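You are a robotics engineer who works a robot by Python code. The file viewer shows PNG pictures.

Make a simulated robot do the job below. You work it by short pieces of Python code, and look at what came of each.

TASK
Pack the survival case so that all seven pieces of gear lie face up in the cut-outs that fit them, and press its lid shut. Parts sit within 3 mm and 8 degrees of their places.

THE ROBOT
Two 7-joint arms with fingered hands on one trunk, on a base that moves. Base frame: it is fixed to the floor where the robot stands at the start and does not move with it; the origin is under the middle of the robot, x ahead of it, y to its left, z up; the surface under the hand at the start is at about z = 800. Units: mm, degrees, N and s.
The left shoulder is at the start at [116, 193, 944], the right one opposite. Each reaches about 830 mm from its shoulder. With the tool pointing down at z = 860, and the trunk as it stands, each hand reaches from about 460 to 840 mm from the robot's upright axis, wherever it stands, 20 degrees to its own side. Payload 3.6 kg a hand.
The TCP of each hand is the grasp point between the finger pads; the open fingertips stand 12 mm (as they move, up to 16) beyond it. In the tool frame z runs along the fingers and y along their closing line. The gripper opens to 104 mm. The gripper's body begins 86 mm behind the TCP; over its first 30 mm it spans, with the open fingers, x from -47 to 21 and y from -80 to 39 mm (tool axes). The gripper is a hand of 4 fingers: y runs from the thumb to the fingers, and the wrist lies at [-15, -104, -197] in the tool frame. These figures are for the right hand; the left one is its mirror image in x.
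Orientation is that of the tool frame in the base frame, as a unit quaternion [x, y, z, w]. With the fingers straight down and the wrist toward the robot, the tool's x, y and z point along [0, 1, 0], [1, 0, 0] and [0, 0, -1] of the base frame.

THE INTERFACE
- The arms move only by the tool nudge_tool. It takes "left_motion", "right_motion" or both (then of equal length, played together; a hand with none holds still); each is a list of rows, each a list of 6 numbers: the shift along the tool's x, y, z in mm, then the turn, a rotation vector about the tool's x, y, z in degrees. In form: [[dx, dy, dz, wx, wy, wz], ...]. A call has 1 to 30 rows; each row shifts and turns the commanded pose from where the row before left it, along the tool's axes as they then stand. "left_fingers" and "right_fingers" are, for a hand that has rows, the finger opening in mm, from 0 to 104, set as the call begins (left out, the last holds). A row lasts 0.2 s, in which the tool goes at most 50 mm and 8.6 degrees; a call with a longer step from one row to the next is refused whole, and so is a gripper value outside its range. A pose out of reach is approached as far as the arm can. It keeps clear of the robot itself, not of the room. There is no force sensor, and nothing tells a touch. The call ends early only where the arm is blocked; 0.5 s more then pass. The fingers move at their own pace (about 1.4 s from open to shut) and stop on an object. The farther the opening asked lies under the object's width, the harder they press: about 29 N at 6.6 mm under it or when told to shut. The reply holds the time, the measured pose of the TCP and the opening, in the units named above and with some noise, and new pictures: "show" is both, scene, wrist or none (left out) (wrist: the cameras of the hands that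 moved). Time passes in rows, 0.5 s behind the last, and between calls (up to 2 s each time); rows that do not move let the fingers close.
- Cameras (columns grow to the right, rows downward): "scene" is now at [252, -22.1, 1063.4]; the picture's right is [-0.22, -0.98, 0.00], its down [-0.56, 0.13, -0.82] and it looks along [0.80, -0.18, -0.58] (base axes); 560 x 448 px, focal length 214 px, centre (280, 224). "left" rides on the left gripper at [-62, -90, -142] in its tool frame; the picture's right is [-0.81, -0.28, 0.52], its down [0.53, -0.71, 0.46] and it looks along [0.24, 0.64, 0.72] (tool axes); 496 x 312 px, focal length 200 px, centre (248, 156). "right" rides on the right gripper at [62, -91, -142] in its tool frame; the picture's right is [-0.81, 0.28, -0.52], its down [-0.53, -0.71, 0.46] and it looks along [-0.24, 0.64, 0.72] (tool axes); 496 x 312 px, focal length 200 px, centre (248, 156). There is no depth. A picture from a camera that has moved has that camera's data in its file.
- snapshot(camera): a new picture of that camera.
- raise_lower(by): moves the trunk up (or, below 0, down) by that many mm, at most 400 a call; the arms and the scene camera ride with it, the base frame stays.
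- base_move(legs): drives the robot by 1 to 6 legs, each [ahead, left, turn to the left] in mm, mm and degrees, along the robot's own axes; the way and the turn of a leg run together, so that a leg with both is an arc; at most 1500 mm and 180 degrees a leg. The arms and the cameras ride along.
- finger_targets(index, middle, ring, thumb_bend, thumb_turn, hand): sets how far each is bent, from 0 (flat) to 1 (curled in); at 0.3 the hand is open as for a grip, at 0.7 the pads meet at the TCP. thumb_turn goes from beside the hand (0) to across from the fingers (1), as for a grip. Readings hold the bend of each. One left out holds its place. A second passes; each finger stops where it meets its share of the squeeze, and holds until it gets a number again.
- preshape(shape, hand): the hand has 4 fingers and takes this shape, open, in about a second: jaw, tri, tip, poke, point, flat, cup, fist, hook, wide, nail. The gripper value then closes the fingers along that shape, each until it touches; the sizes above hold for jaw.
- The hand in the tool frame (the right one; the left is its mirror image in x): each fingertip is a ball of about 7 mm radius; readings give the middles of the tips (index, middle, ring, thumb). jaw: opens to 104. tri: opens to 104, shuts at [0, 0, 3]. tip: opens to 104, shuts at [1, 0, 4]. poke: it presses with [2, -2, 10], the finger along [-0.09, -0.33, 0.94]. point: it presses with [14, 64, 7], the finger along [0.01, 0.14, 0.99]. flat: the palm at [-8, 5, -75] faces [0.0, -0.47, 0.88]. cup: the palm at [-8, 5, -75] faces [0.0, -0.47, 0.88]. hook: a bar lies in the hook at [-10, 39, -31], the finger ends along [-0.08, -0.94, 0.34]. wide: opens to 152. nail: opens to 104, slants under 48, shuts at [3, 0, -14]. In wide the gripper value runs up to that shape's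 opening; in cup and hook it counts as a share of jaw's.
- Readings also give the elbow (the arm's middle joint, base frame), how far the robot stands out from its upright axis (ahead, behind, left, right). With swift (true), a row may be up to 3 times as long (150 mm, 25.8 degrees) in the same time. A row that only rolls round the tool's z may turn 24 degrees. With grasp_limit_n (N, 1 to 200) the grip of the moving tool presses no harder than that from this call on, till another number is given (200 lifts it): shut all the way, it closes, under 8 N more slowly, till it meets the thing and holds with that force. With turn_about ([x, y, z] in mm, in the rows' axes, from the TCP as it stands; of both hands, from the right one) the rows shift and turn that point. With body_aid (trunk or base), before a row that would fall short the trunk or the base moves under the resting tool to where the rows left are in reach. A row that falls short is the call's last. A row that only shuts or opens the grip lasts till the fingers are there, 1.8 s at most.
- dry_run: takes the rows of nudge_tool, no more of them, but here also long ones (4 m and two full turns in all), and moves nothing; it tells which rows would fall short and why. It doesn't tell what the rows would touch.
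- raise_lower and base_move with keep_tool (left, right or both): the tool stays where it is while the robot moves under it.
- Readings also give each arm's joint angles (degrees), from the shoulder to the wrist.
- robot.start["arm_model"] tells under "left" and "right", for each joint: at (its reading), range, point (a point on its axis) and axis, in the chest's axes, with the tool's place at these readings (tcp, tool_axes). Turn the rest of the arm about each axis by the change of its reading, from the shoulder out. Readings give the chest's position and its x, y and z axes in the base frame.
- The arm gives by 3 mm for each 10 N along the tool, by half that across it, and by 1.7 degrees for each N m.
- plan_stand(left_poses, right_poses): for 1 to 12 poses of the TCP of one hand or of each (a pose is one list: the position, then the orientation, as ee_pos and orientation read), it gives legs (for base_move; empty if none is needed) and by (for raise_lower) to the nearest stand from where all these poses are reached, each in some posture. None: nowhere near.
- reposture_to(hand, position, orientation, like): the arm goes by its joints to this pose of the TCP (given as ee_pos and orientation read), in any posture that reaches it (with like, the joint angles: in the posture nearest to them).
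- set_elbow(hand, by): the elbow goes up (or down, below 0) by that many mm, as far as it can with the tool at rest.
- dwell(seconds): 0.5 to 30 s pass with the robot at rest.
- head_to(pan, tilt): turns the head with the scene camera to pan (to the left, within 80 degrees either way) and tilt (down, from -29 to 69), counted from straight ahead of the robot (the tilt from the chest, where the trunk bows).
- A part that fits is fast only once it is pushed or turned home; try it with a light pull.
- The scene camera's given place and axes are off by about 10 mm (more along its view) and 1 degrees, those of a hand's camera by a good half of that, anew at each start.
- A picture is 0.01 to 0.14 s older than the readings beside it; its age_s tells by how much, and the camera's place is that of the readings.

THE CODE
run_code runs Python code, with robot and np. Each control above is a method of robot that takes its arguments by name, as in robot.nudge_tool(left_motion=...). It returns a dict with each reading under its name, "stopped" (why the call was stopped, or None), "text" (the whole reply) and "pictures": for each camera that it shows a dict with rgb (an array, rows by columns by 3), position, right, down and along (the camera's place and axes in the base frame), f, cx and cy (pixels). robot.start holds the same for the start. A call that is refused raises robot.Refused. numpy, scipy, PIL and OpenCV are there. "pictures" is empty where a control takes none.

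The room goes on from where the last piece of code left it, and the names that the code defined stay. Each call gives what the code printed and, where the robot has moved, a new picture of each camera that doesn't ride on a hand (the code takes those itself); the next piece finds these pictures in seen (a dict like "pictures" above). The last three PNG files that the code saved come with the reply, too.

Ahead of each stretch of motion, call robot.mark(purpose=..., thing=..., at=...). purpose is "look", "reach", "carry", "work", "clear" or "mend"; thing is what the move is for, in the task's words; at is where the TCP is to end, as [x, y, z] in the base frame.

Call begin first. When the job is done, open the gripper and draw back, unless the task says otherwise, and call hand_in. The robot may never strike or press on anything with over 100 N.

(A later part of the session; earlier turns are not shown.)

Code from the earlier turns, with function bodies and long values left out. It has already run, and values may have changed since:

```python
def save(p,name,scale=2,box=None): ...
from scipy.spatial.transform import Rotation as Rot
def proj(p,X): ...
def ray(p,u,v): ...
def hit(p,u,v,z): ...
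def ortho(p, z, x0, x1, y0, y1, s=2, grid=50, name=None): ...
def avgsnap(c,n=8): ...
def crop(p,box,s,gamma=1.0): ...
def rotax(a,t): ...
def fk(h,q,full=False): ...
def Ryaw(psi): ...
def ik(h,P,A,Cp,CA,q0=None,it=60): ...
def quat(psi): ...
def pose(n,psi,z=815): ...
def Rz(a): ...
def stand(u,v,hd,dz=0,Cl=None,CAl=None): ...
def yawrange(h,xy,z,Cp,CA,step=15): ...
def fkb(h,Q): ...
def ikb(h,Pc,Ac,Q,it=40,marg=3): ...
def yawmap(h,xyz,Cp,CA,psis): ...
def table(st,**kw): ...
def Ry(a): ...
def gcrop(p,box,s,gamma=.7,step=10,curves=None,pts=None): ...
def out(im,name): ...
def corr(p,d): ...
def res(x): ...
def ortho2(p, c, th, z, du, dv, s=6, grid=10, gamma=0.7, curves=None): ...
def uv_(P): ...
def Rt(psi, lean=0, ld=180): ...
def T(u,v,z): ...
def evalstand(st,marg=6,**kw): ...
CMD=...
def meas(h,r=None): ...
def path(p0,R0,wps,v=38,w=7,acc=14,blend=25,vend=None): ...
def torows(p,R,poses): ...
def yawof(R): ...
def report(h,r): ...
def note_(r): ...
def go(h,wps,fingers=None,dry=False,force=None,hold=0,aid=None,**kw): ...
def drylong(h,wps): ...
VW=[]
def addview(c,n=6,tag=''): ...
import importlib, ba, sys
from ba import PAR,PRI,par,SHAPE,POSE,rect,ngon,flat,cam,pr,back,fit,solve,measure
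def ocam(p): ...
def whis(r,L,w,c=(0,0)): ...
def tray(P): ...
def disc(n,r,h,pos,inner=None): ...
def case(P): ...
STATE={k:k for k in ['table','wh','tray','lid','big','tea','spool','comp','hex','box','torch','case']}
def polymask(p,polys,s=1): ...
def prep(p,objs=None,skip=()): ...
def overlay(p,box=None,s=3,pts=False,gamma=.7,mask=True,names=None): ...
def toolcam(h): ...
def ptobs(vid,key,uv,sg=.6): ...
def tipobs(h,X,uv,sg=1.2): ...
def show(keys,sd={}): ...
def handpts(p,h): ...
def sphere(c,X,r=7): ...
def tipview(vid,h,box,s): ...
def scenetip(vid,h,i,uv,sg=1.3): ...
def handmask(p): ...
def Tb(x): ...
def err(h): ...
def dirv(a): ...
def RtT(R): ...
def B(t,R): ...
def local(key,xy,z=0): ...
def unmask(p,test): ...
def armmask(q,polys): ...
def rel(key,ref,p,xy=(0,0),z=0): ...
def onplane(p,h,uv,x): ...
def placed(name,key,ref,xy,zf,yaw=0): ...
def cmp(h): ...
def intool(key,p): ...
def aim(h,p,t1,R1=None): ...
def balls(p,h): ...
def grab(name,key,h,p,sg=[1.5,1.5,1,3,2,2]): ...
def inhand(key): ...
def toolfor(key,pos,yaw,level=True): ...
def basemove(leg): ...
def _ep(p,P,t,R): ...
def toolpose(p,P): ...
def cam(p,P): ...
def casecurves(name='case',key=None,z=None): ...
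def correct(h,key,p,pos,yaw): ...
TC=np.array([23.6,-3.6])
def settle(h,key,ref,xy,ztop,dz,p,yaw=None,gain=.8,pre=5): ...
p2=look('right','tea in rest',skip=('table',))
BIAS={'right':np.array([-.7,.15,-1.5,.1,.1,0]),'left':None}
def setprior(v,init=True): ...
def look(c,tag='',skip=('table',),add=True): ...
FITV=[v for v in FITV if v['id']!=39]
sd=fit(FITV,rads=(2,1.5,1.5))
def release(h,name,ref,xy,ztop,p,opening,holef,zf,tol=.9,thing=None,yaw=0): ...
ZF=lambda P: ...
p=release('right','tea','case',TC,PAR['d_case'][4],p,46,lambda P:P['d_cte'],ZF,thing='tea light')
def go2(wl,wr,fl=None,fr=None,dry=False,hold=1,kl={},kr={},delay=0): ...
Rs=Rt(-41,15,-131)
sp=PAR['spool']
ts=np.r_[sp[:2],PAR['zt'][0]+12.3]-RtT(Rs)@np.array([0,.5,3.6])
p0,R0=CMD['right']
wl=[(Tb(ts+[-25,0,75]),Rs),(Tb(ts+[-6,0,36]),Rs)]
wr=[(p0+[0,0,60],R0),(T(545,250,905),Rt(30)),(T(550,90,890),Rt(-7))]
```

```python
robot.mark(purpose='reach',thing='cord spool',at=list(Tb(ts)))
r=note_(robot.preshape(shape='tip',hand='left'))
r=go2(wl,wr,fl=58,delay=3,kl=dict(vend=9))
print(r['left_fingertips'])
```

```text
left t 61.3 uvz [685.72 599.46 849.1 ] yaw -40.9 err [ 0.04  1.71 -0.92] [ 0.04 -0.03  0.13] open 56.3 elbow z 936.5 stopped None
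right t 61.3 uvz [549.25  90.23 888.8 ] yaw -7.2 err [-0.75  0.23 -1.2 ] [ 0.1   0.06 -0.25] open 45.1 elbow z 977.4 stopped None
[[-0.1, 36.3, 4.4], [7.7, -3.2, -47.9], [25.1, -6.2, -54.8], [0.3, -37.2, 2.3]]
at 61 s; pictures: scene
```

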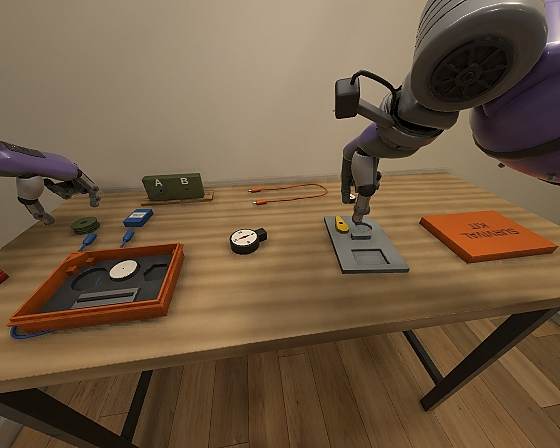

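```python
p=look('left','over spool'); pr_=look('right','park'); q=look('scene','',add=False)
sd=fit(FITV,rads=(4,3,2,1.5),remeasure=[p,pr_]); show(['cam_left','v%d'%p['id'],'v%d'%pr_['id'],'spool','d_spool','tray','tea_p'],sd); intool('spool',p); cmp('left')
out(overlay(p),'a.png'); out(overlay(pr_),'b.png'); out(overlay(q,(0,80,300,340),5),'c.png')
```

```text
cam_left  [ 0.43 -0.18  1.08 -0.02 -0.38 -0.43 -0.1 ] +- [0.55 0.58 0.69 0.11 0.11 0.1  0.15]
v43       [-0.83 -1.06 -1.4  -0.05 -0.05  0.06] +- [0.52 0.46 0.51 0.14 0.16 0.13]
v44       [0.02 0.59 0.4  0.02 0.06 0.08] +- [0.31 0.28 0.19 0.05 0.1  0.05]
spool     [692.87 598.39  -0.  ] +- [0.4 0.4 0. ]
d_spool   [21.89 15.68  5.48] +- [0.07 0.08 0.11]
tray      [560.54  51.87  -7.27] +- [0.33 0.27 0.06]
tea_p     [ 0.78  1.22 37.95  0.38  0.07 -1.24] +- [0.63 0.67 3.63 1.2  1.05 0.98]
spool in tool frame [-8.75  7.1  49.86] tool [684.56 599.58 848.77]
1 fit-cam [-0.41  0.34  0.43 -0.02  0.01 -0.01] fit-read [-1.12 -1.91  1.35] [ 0.04 -0.05  0.13] fit-cmd [-1.12 -1.91  1.35] [ 0.04 -0.05  0.13]
24 fit-cam [ 0.42 -0.48  0.42  0.01  0.   -0.02] fit-read [-1.27  1.35  0.29] [0.11 0.02 0.  ] fit-cmd [-1.27  1.35  0.29] [0.11 0.02 0.  ]
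33 fit-cam [ 0.38  0.11  0.26  0.   -0.04  0.01] fit-read [-1.35  1.84  0.16] [ 0.11 -0.03  0.03] fit-cmd [-1.47  1.89  0.36] [ 0.11 -0.03  0.03]
43 fit-cam [-0.83 -1.06 -1.4  -0.05 -0.05  0.06] fit-read [-1.16  0.12 -0.33] [ 0.04 -0.02  0.09] fit-cmd [-1.12  1.83 -1.26] [ 0.09 -0.03  0.22]
at 61 s; pictures: a.png, b.png, c.png
```

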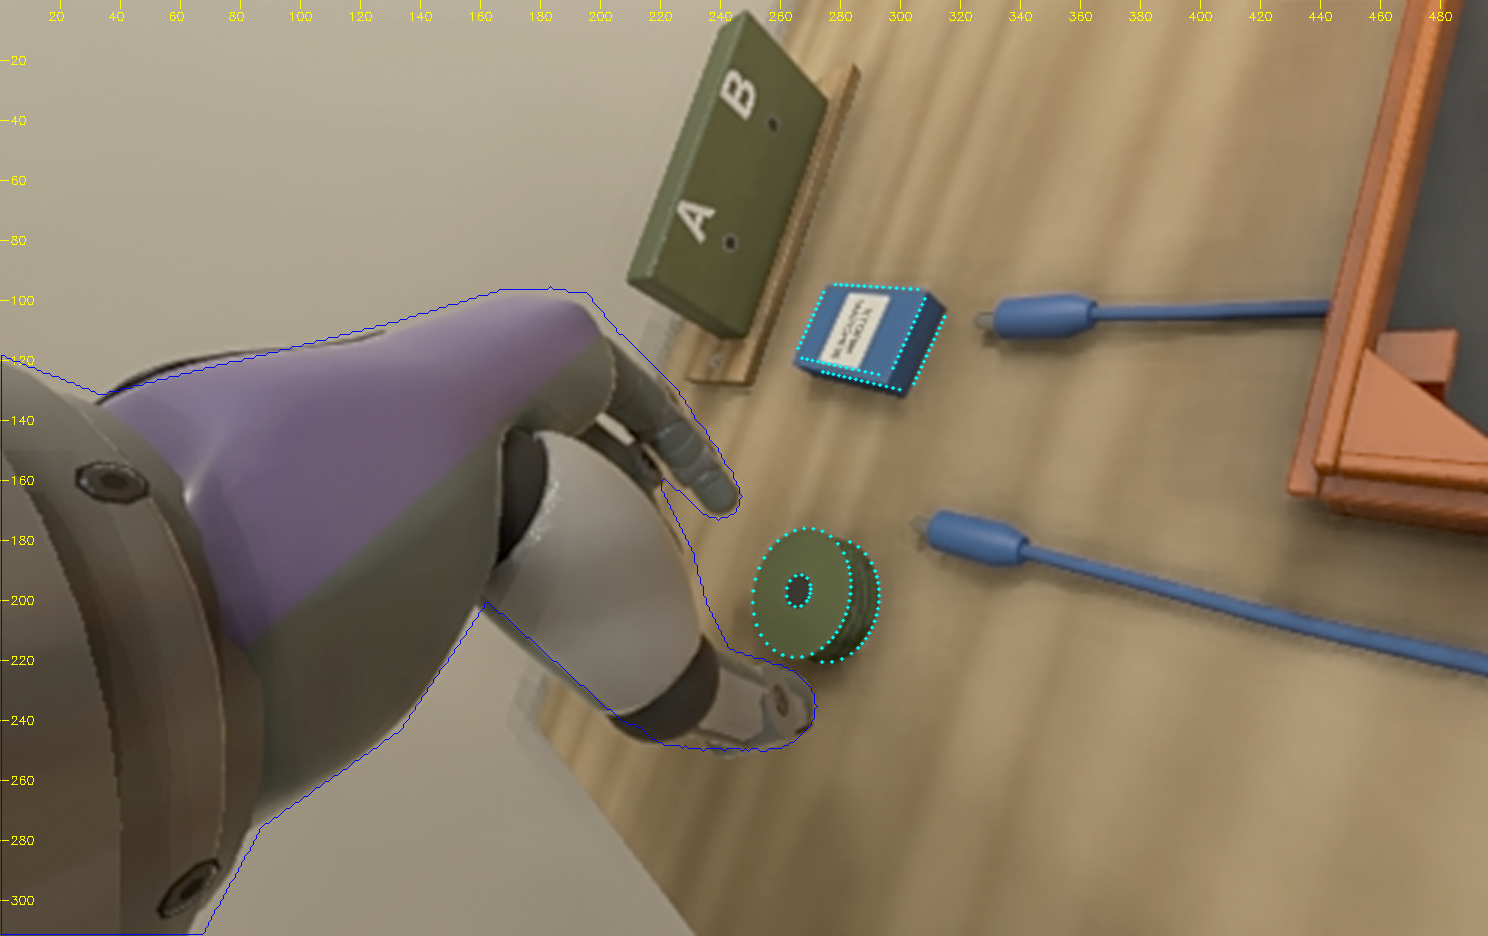

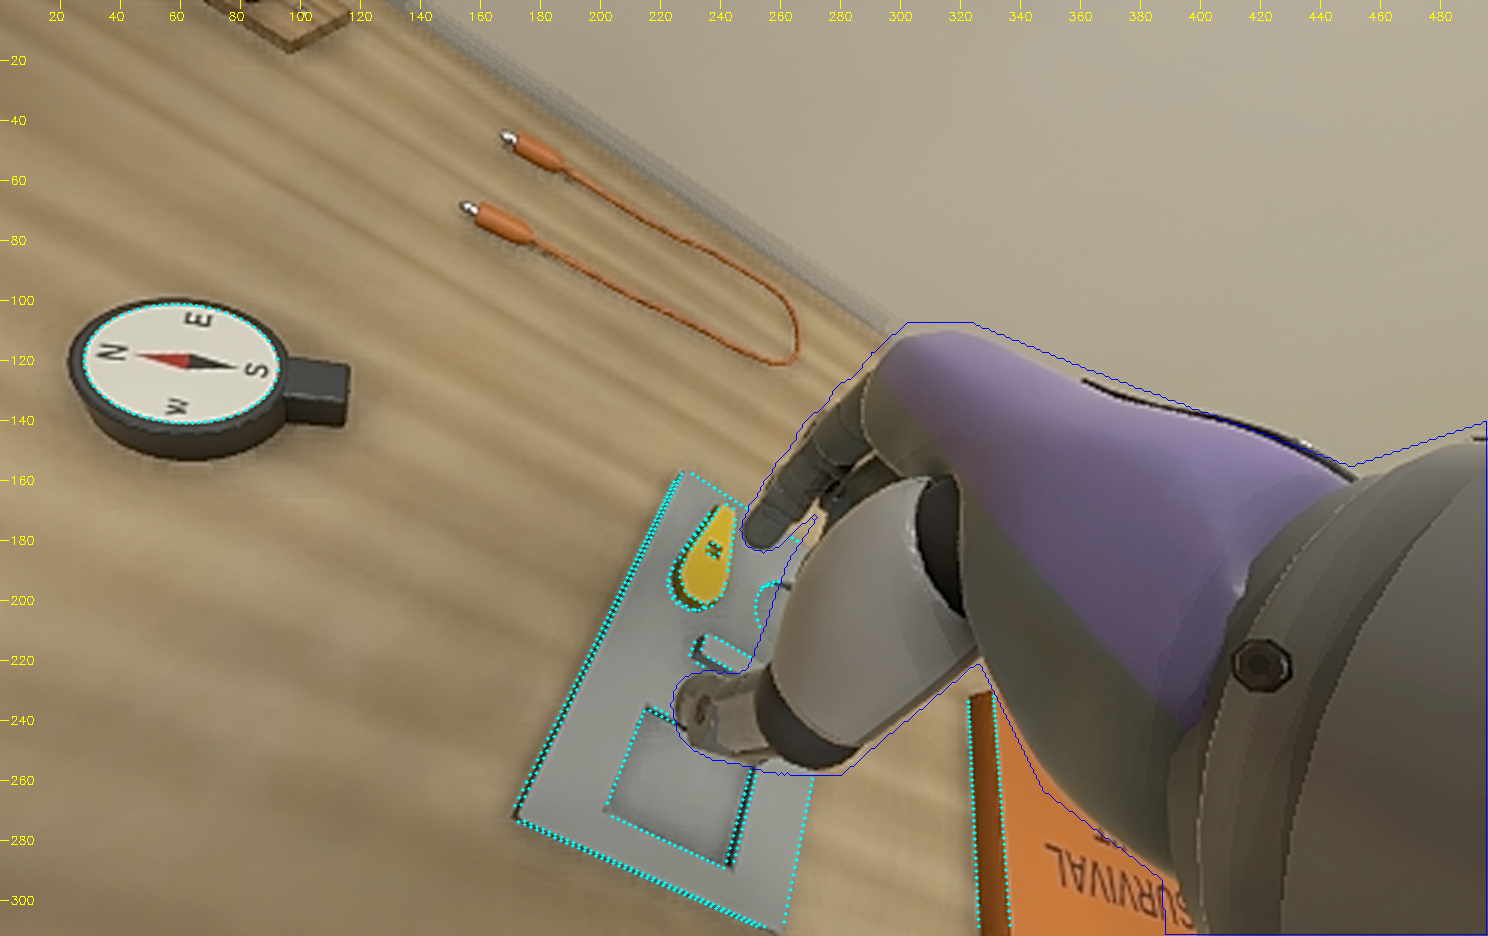

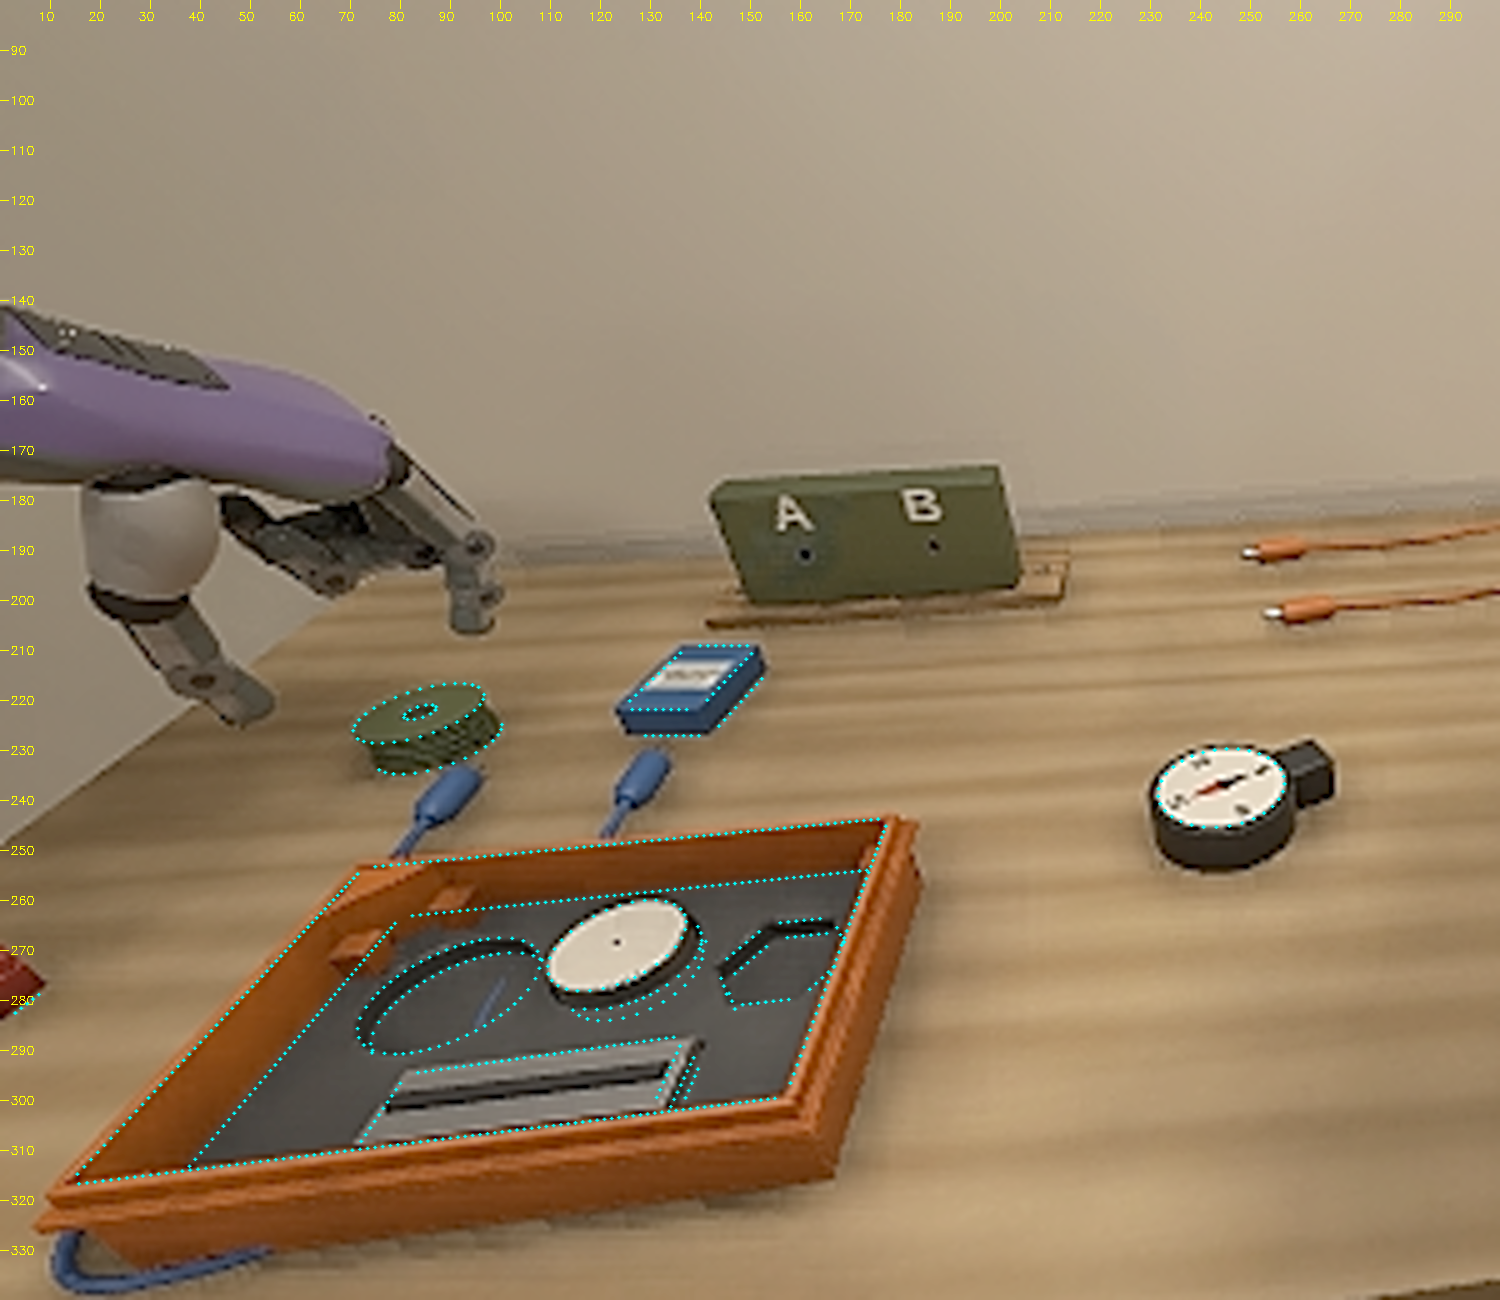

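```python
_meas0=ba.measure
def measure2(p,P,rad=2.,thr=2.5):
    _meas0(p,P,rad,thr)
    for n in list(p['S']):
        if p['objs'][n].endswith('_p'):
            s=p['S'][n]; ok=s['K']==0
            for k in list(s): s[k]=s[k][ok]
            if len(s['idx'])<3: del p['S'][n]
ba.measure=measure2
BIAS['left']=np.array([-1.2,1.8,-1.0,.1,0,.1])
for v in FITV:
    if v['cam']=='left' and v['id']>40: setprior(v,False)
PAR['d_box'][1]=17.6; PAR['box'][1]+=1
sd=fit(FITV,rads=(1.5,1.5)); show(['cam_left','box','d_box','fire_p','tea_p','d_cto','d_csp','d_cte','d_chx','spool'],sd)
sp=PAR['spool']; ts=np.r_[sp[:2],PAR['zt'][0]+12.0]-RtT(Rs)@np.array([0,.5,3.5])
P1,R1=aim('left',p,ts)
r=go('left',[(P1+[0,0,20],R1),(P1,R1)],v=12,acc=6,vend=4,blend=6,hold=1); print(r['left_fingertips'])
p=look('left','at spool'); sd=fit(FITV,rads=(2,1.5),remeasure=[p]); show(['v%d'%p['id'],'spool'],sd); intool('spool',p); X=balls(p,'left')
print('pinch line misses the centre by',np.cross((X[0]-X[3])[:2]/np.linalg.norm((X[0]-X[3])[:2]),PAR['spool'][:2]-X[3][:2]))
out(overlay(p,(205,140,305,260),7),'b.png')
```

```text
cam_left  [ 0.34 -0.16  1.1  -0.02 -0.38 -0.44 -0.09] +- [0.53 0.56 0.65 0.11 0.11 0.09 0.15]
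box       [708.34 499.97  -9.05] +- [0.35 0.31 0.16]
d_box     [25.86 17.85 13.41] +- [0.07 0.05 0.07]
fire_p    [ 1.76  1.19 -0.55 -0.77 -2.41 -1.13] +- [0.14 0.14 0.12 0.21 0.3  0.58]
tea_p     [ 0.18  0.87 37.91  1.02 -0.16 -0.58] +- [0.75 0.79 3.64 1.36 1.16 1.09]
d_cto     [-28.79  -0.1   12.83  37.51] +- [0.06 0.09 0.06 0.1 ]
d_csp     [17.31 44.97 22.73] +- [0.09 0.1  0.07]
d_cte     [23.02 -3.97 19.62] +- [0.1  0.11 0.08]
d_chx     [ 16.01 -51.4   19.76] +- [0.06 0.08 0.05]
spool     [692.84 598.27  -0.  ] +- [0.39 0.37 0.  ]
left t 62.8 uvz [691.41 598.86 815.5 ] yaw -40.9 err [-1.61  2.61  0.43] [ 0.04 -0.03  0.13] open 56.3 elbow z 924.4 stopped None
[[-0.1, 36.3, 4.4], [7.7, -3.2, -47.9], [25.1, -6.2, -54.8], [0.3, -37.2, 2.3]]
v46       [-0.93 -1.09 -1.14 -0.05 -0.09  0.01] +- [0.36 0.32 0.38 0.1  0.12 0.1 ]
spool     [692.96 598.35  -0.  ] +- [0.38 0.35 0.  ]
spool in tool frame [-3.49  1.1  16.32] tool [691.56 598.4  815.  ]
ball centres [[719.68 575.43 810.73]
 [664.02 623.43 812.86]] over table [12.4  14.53]
pinch line misses the centre by -0.0969666725440348
at 63 s; pictures: scene, b.png
```

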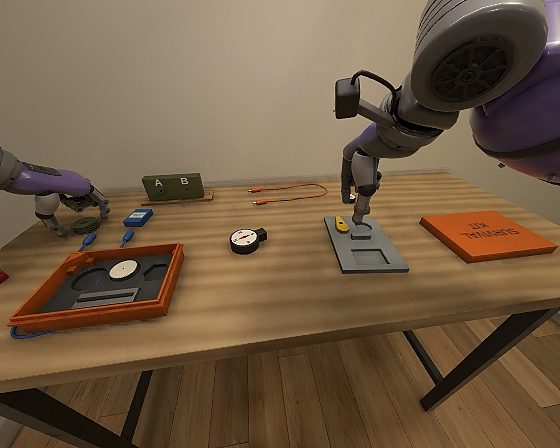

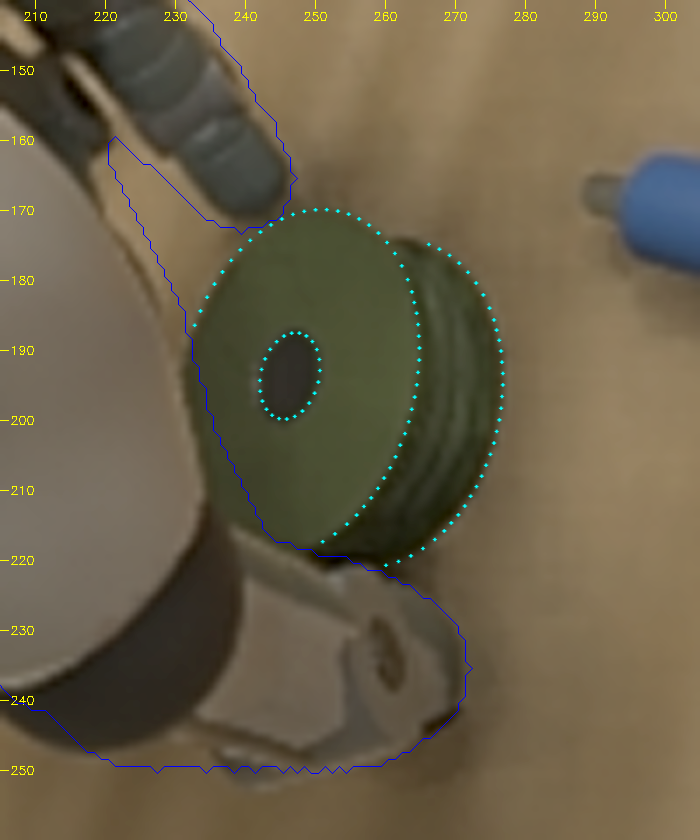

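```python
r=go('left',[(CMD['left'][0]+[0,0,-1.8],CMD['left'][1])],fingers=0,force=10,hold=3); print(r['left_fingertips'])
p=look('left','spool gripped'); p['skip']=('table','spool'); sd=fit(FITV,rads=(2,1.5),remeasure=[p]); p['skip']=('table',)
grab('spool','spool_h','left',p,[1.5,2,1,.01,2,2]); p['objs']=dict(STATE); sd=fit(FITV,rads=(2,1.5),remeasure=[p]); show(['spool_h'],sd); balls(p,'left')
out(overlay(p,(205,140,305,260),7),'b.png')
SC=PAR['d_csp'][:2]+[.4,.3]
t,R=toolfor('spool_h',local('case',SC,PAR['d_case'][4]+14),0,False); print(t,yawof(ba.RT@R))
p0,R0=CMD['left']; b=BIAS['left'][:3]
wps=[(p0+Tb([-4,0,56]),R0),B(t-b+[0,0,36],R),B(t-b,R)]
go('left',wps,dry=True,blend=20)
```

```text
left t 64.1 uvz [692.42 598.17 814.3 ] yaw -40.9 err [-0.6   1.93  1.03] [ 0.04 -0.03  0.13] open 38.3 elbow z 920.4 stopped None
[[-0.1, 25.7, 4.1], [7.4, -2.9, -49.6], [24.9, -7.1, -58.4], [-0.1, -28.3, 3.6]]
spool_h [-2.73  0.9  14.43  0.    0.    0.  ]
spool_h   [-2.54  0.38 14.45 -0.    0.27  0.19] +- [0.44 0.59 0.68 0.01 0.9  0.5 ]
ball centres [[711.67 582.   808.97]
 [670.8  617.3  809.52]] over table [10.63 11.18]
[530.03 504.63 838.83] -40.95471672957719
10 every row is in reach
left fingertips at the last pose, as now bent (base frame): [[689.0, 259.0, 836.0], [670.0, 281.0, 890.0], [680.0, 291.0, 902.0], [663.0, 306.0, 837.0]]
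at 64 s; pictures: scene, b.png
```

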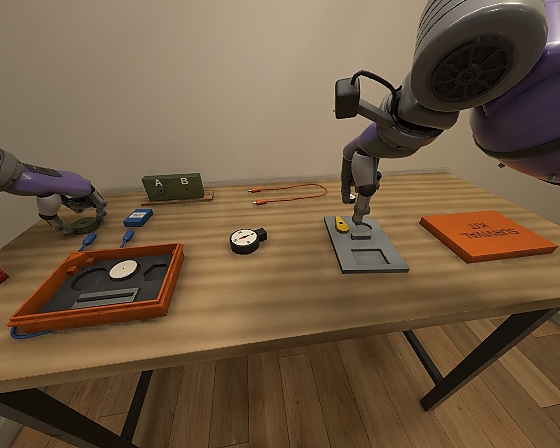

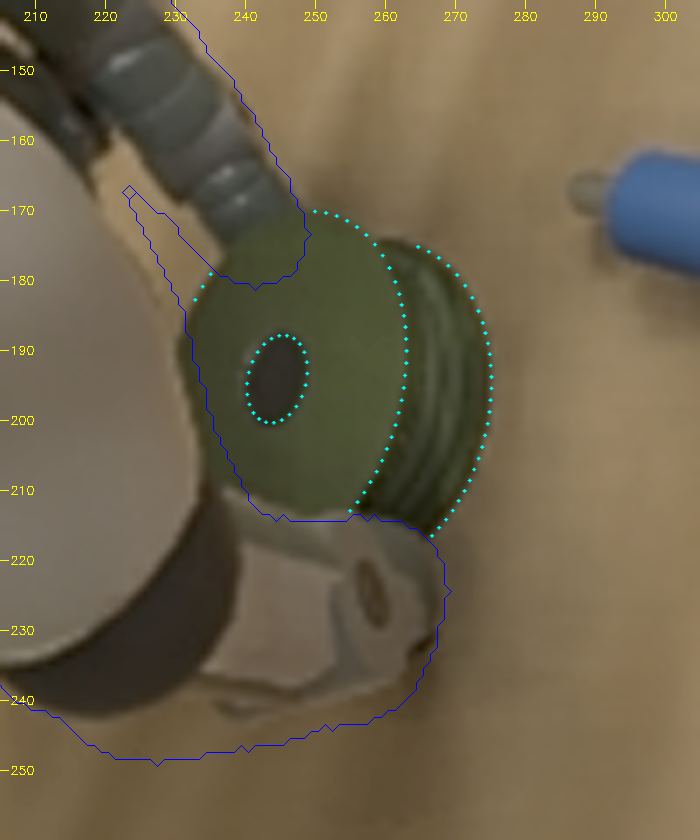

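```python
robot.mark(purpose='carry',thing='cord spool',at=list(Tb(t-[0,0,15])))
r=go('left',wps,blend=20,hold=1,vend=7)
```

```text
left t 66.6 uvz [529.35 503.98 839.9 ] yaw -41.1 err [-1.88  1.14  0.07] [-0.06  0.13 -0.13] open 37.8 elbow z 934.4 stopped None
at 67 s; pictures: scene
```

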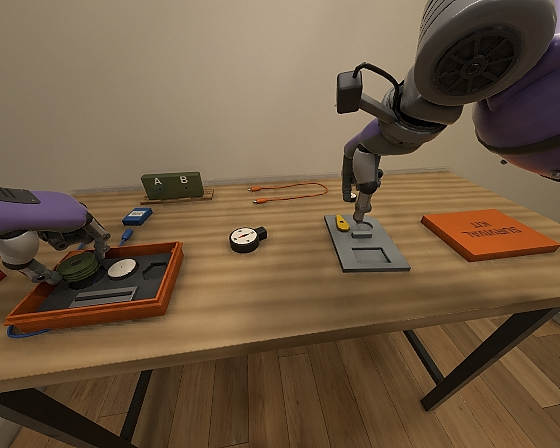

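```python
p=look('left','spool over case'); q=look('scene','',add=False); q['with']={'left':p}
sd=fit(FITV,rads=(2.5,1.5,1.5),remeasure=[p]); show(['v%d'%p['id'],'cam_left','case','d_case','d_csp','d_cte','d_chx','spool_h','fire_p','tea_p'],sd)
rel('spool_h','case',p,SC,PAR['d_case'][4]); print(PRI['v%d'%p['id']][0])
out(overlay(p,(195,50,415,282),5),'a.png'); out(gcrop(p,(195,50,415,282),5,.55),'b.png'); out(overlay(q,(0,190,200,340),6),'c.png')
```

```text
v48       [-0.6  -0.26  0.07 -0.04 -0.03  0.09] +- [0.29 0.26 0.31 0.09 0.08 0.08]
cam_left  [ 0.6  -0.1   0.12  0.03 -0.44 -0.45 -0.09] +- [0.41 0.44 0.5  0.09 0.08 0.07 0.14]
case      [513.2  460.16  -0.32] +- [0.25 0.23 0.05]
d_case    [55.04 80.1   2.6  33.75 11.88  6.94] +- [0.05 0.07 2.   0.1  0.11 0.06]
d_csp     [17.27 45.   22.73] +- [0.09 0.1  0.06]
d_cte     [23.01 -3.93 19.62] +- [0.1  0.11 0.07]
d_chx     [ 15.97 -51.38  19.75] +- [0.06 0.07 0.05]
spool_h   [-2.67  0.2  14.17 -0.    0.04  0.59] +- [0.4  0.54 0.64 0.01 0.71 0.42]
fire_p    [ 1.59  1.05 -0.25 -0.47 -0.99 -0.71] +- [0.11 0.12 0.11 0.16 0.23 0.39]
tea_p     [ 1.17  1.65 37.78 -0.7   0.11 -1.42] +- [0.32 0.21 3.64 0.3  0.62 0.6 ]
offset in case frame [-1.16  0.22 15.31] yaw 0.36 tilt [0.62 0.04]
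[ 0.2  -0.36 -0.74  0.1  -0.04  0.11]
at 67 s; pictures: a.png, b.png, c.png
```

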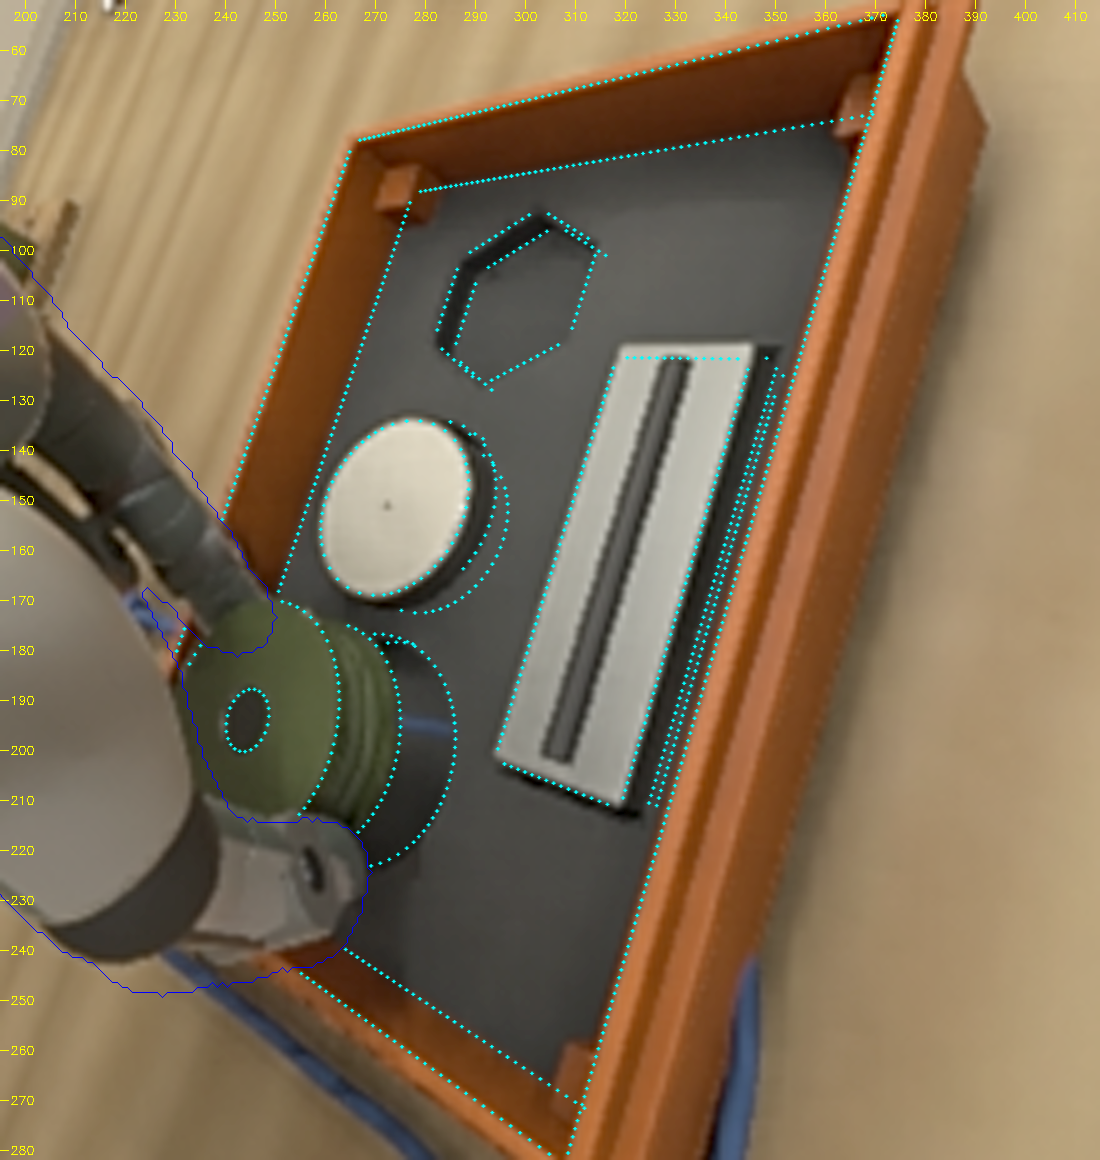

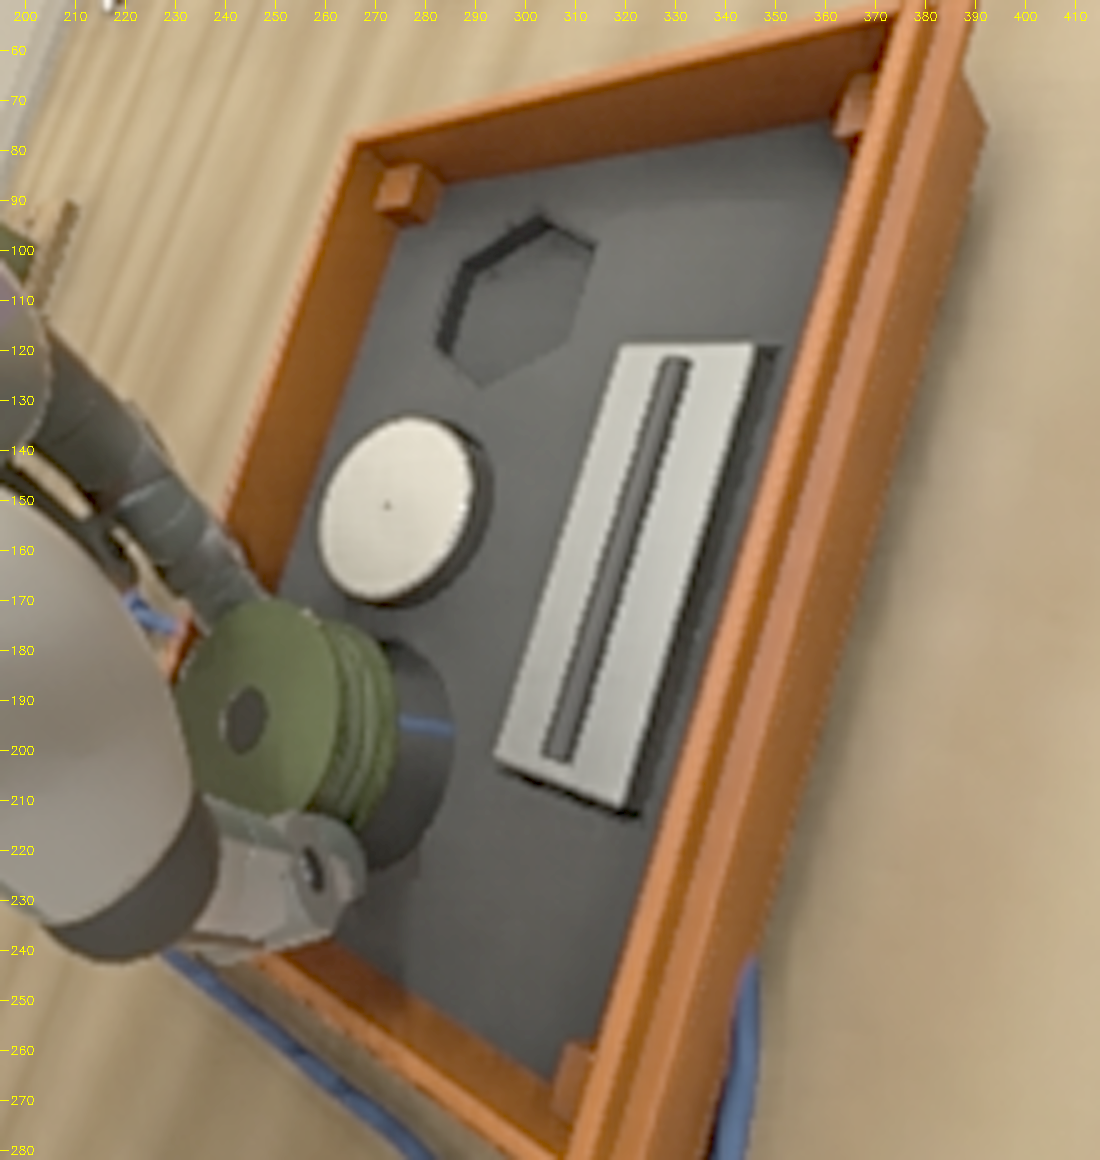

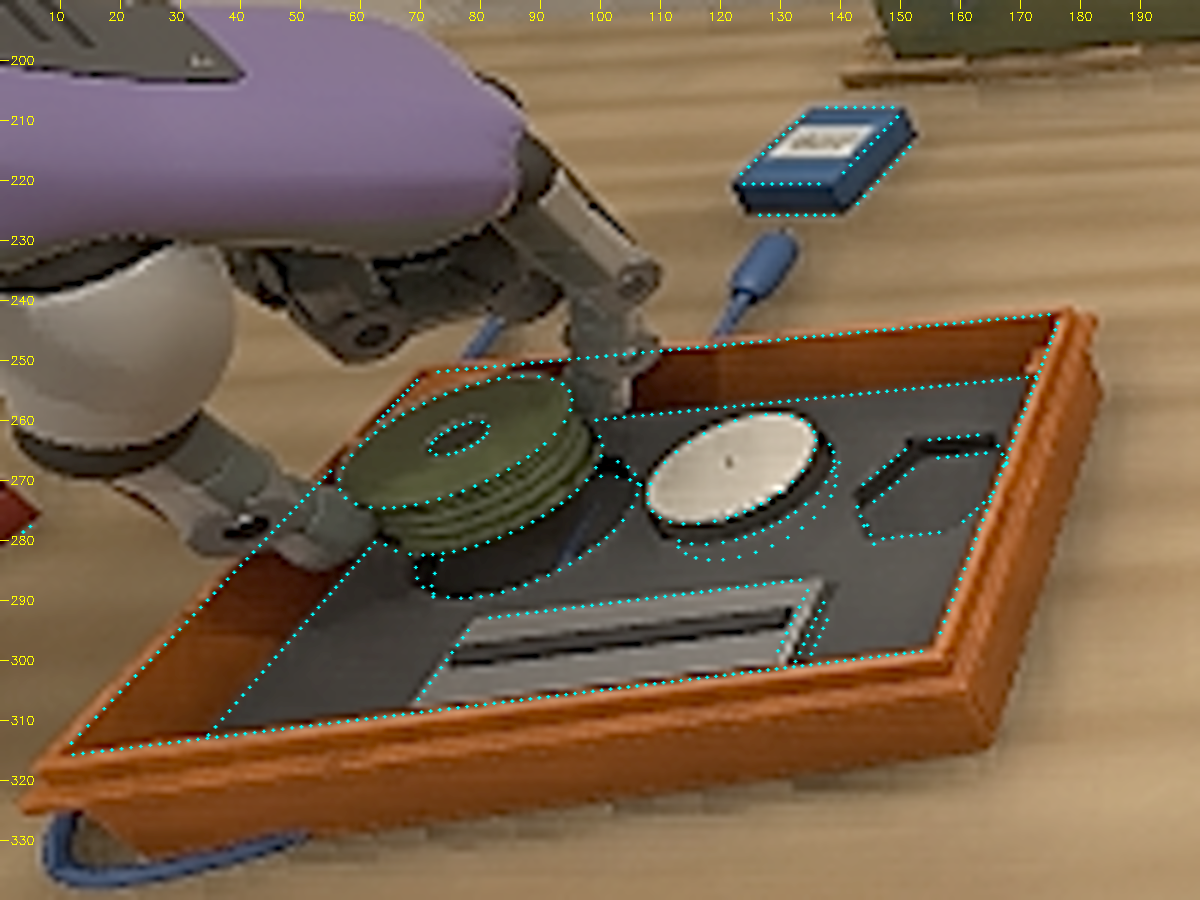

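```python
par('d_cto',[-28.4,-.8,13.1,38.9],.3); PAR['fire_p'][:2]=[1,0]; PAR['d_fire'][1]=37.5
sd=fit(FITV,rads=(1.2,1.2)); show(['v%d'%p['id'],'case','d_case','d_cto','d_csp','d_cte','d_chx','spool_h','fire_p','d_fire','tea_p'],sd)
SC=PAR['d_csp'][:2]+[.6,.4]; rel('spool_h','case',p,SC,PAR['d_case'][4])
p=settle('left','spool_h','case',SC,PAR['d_case'][4],-1.0,p,gain=.85,pre=7)
out(np.hstack([overlay(p,(215,130,325,270),7),gcrop(p,(215,130,325,270),7,.5)]),'a.png')
q=look('scene','',add=False); out(gcrop(q,(0,220,150,340),8,.6),'b.png')
```

```text
v48       [-0.55 -0.37  0.18 -0.01 -0.03  0.09] +- [0.29 0.26 0.31 0.09 0.08 0.08]
case      [513.21 460.13  -0.32] +- [0.25 0.23 0.05]
d_case    [55.01 80.02  2.6  33.86 12.03  6.96] +- [0.05 0.07 2.   0.1  0.11 0.06]
d_cto     [-28.75  -1.18  12.78  38.63] +- [0.06 0.08 0.05 0.09]
d_csp     [17.25 44.95 22.7 ] +- [0.09 0.1  0.06]
d_cte     [22.96 -3.95 19.59] +- [0.09 0.11 0.07]
d_chx     [ 15.96 -51.32  19.73] +- [0.05 0.07 0.05]
spool_h   [-2.71  0.15 14.24 -0.    0.14  0.65] +- [0.4  0.54 0.63 0.01 0.71 0.4 ]
fire_p    [ 1.46  0.69  0.09 -0.37 -0.01 -0.15] +- [0.1  0.1  0.1  0.15 0.19 0.38]
d_fire    [11.83 37.79 11.16  3.    2.  ] +- [0.03 0.06 0.08 3.   3.  ]
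tea_p     [ 1.14  1.65 37.7  -0.63  0.09 -1.37] +- [0.32 0.21 3.64 0.3  0.62 0.6 ]
offset in case frame [-1.3   0.1  15.26] yaw 0.36 tilt [ 0.68 -0.09]
left t 68.1 uvz [530.86 504.23 825.  ] yaw -40.9 err [-1.48  1.49  1.43] [-0.06  0.01  0.09] open 37.8 elbow z 927.4 stopped None
v50       [-1.47 -1.13 -2.42 -0.1  -0.11 -0.06] +- [0.26 0.23 0.29 0.08 0.08 0.07]
spool_h   [-3.16 -0.45 13.5  -0.    0.02  1.06] +- [0.38 0.5  0.6  0.01 0.59 0.35]
offset in case frame [-0.73 -0.35 -0.23] yaw 0.41 tilt [0.96 0.06]
[[-0.5, 25.2, 3.5], [8.6, -3.1, -58.1], [25.6, -4.2, -66.7], [-0.1, -28.3, 3.6]]
at 68 s; pictures: scene, a.png, b.png
```

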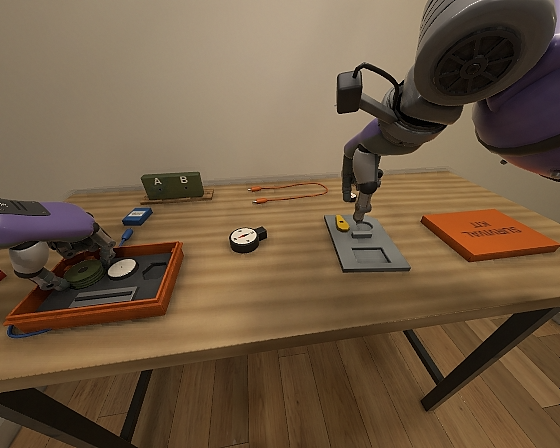

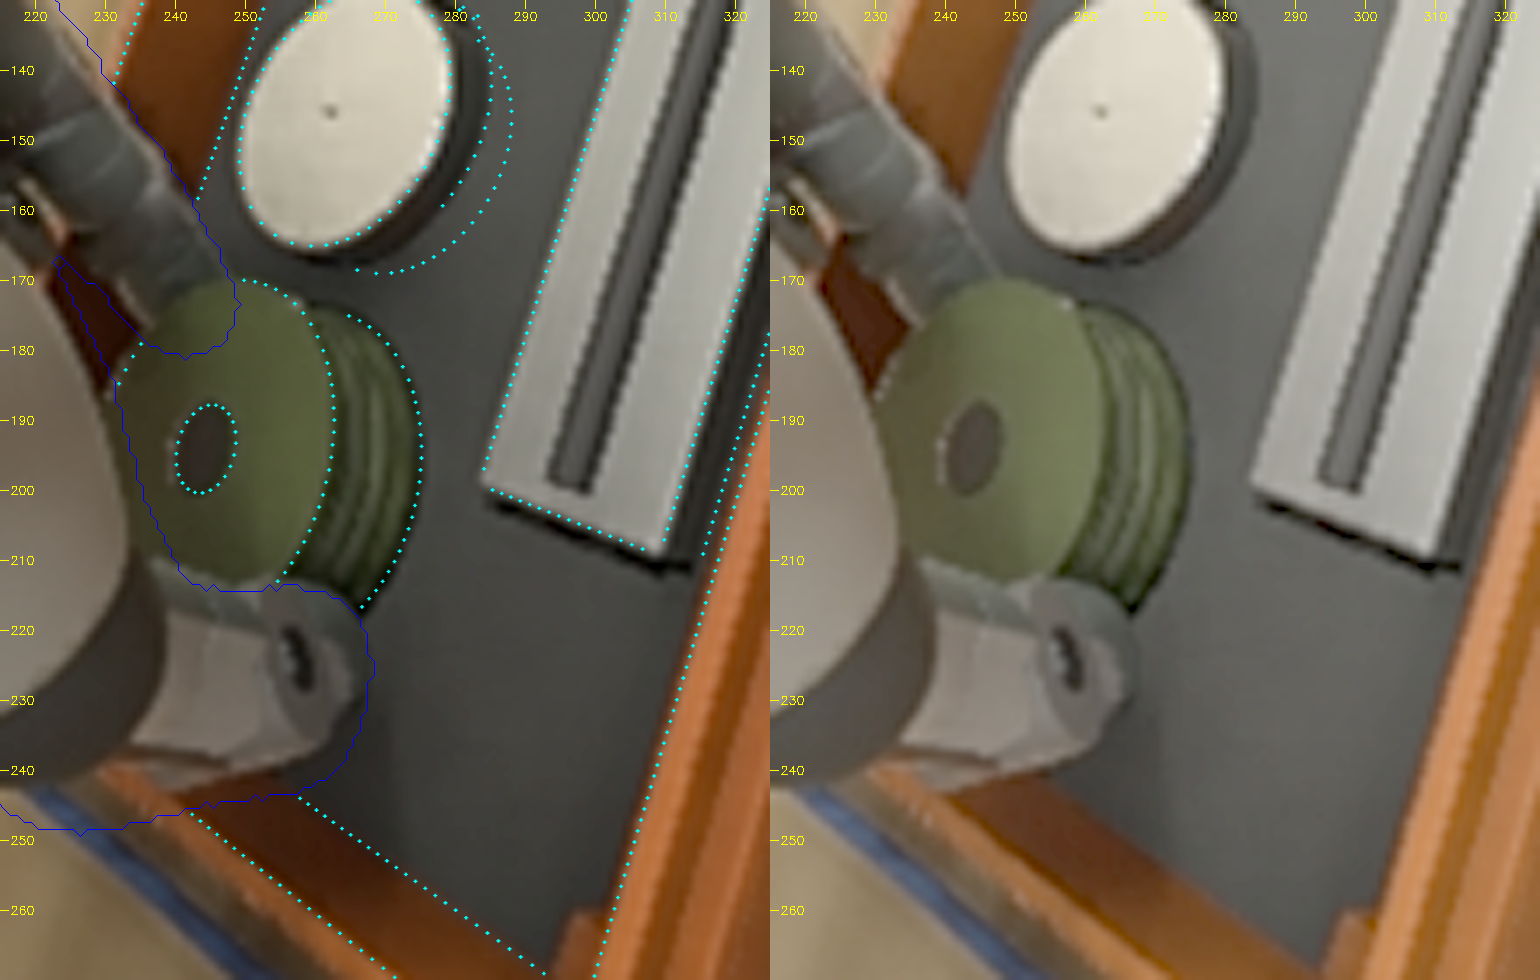

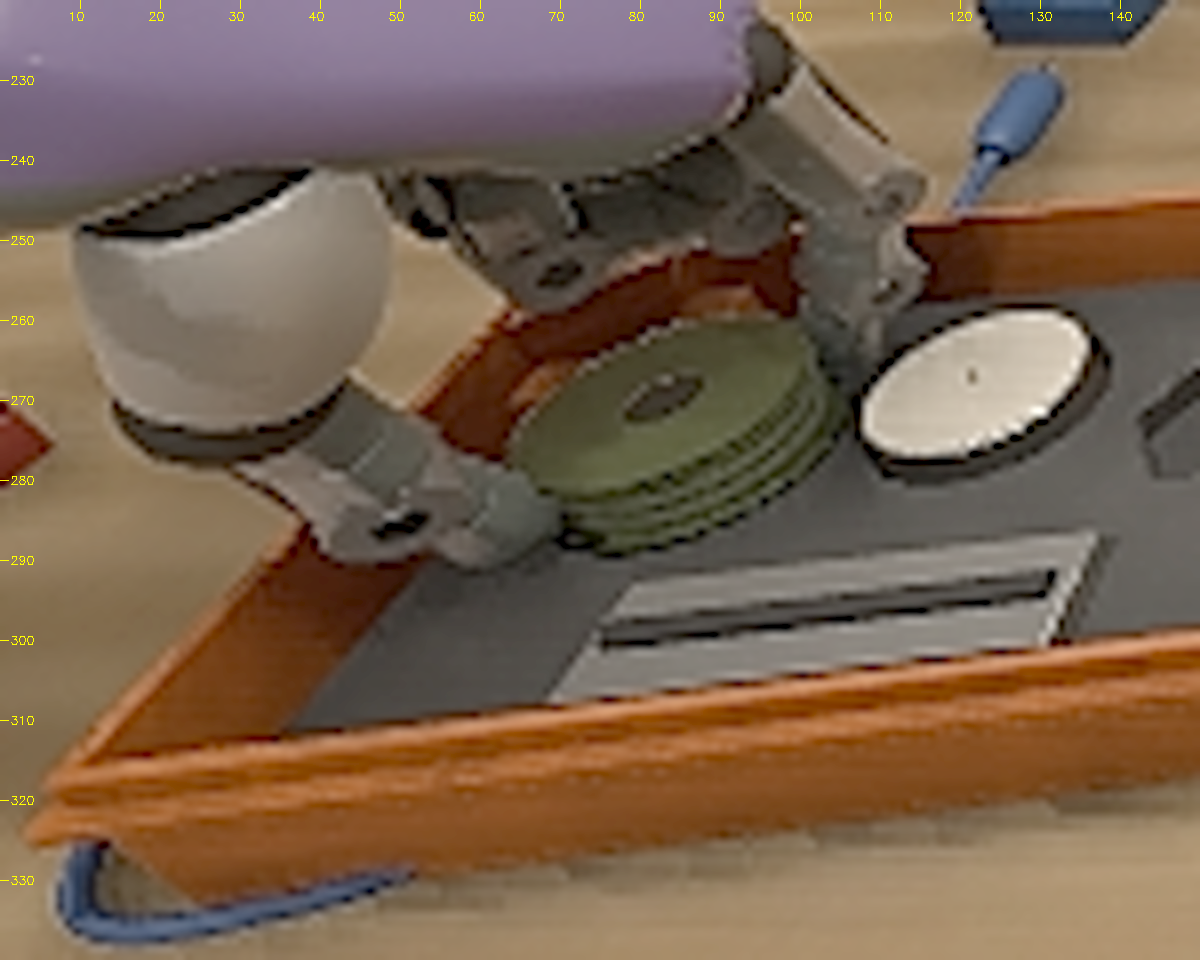

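```python
p=settle('left','spool_h','case',SC,PAR['d_case'][4],-1.0,p,gain=1.0)
p=release('left','spool','case',SC,PAR['d_case'][4],p,48,lambda P:P['d_csp'],ZF,thing='cord spool')
out(np.hstack([overlay(p,(215,130,325,270),7),gcrop(p,(215,130,325,270),7,.5)]),'a.png')
q=look('scene','',add=False); out(gcrop(q,(0,220,150,340),8,.6),'b.png')
```

```text
left t 69.0 uvz [531.28 503.97 824.9 ] yaw -40.9 err [-1.79  0.88  2.08] [-0.06  0.01  0.09] open 37.3 elbow z 927.4 stopped None
v52       [-1.49 -1.04 -2.58 -0.09 -0.08 -0.04] +- [0.24 0.22 0.27 0.08 0.07 0.06]
spool_h   [-3.56 -0.93 12.89 -0.   -0.13  1.28] +- [0.36 0.47 0.57 0.01 0.52 0.32]
offset in case frame [-1.02 -0.57  0.16] yaw 0.43 tilt [1.21 0.19]
[[-0.5, 25.2, 3.5], [8.6, -3.1, -58.1], [25.6, -4.2, -66.7], [-0.1, -28.3, 3.6]]
NOT released [-1.02 -0.57  0.15]
at 69 s; pictures: scene, a.png, b.png
```

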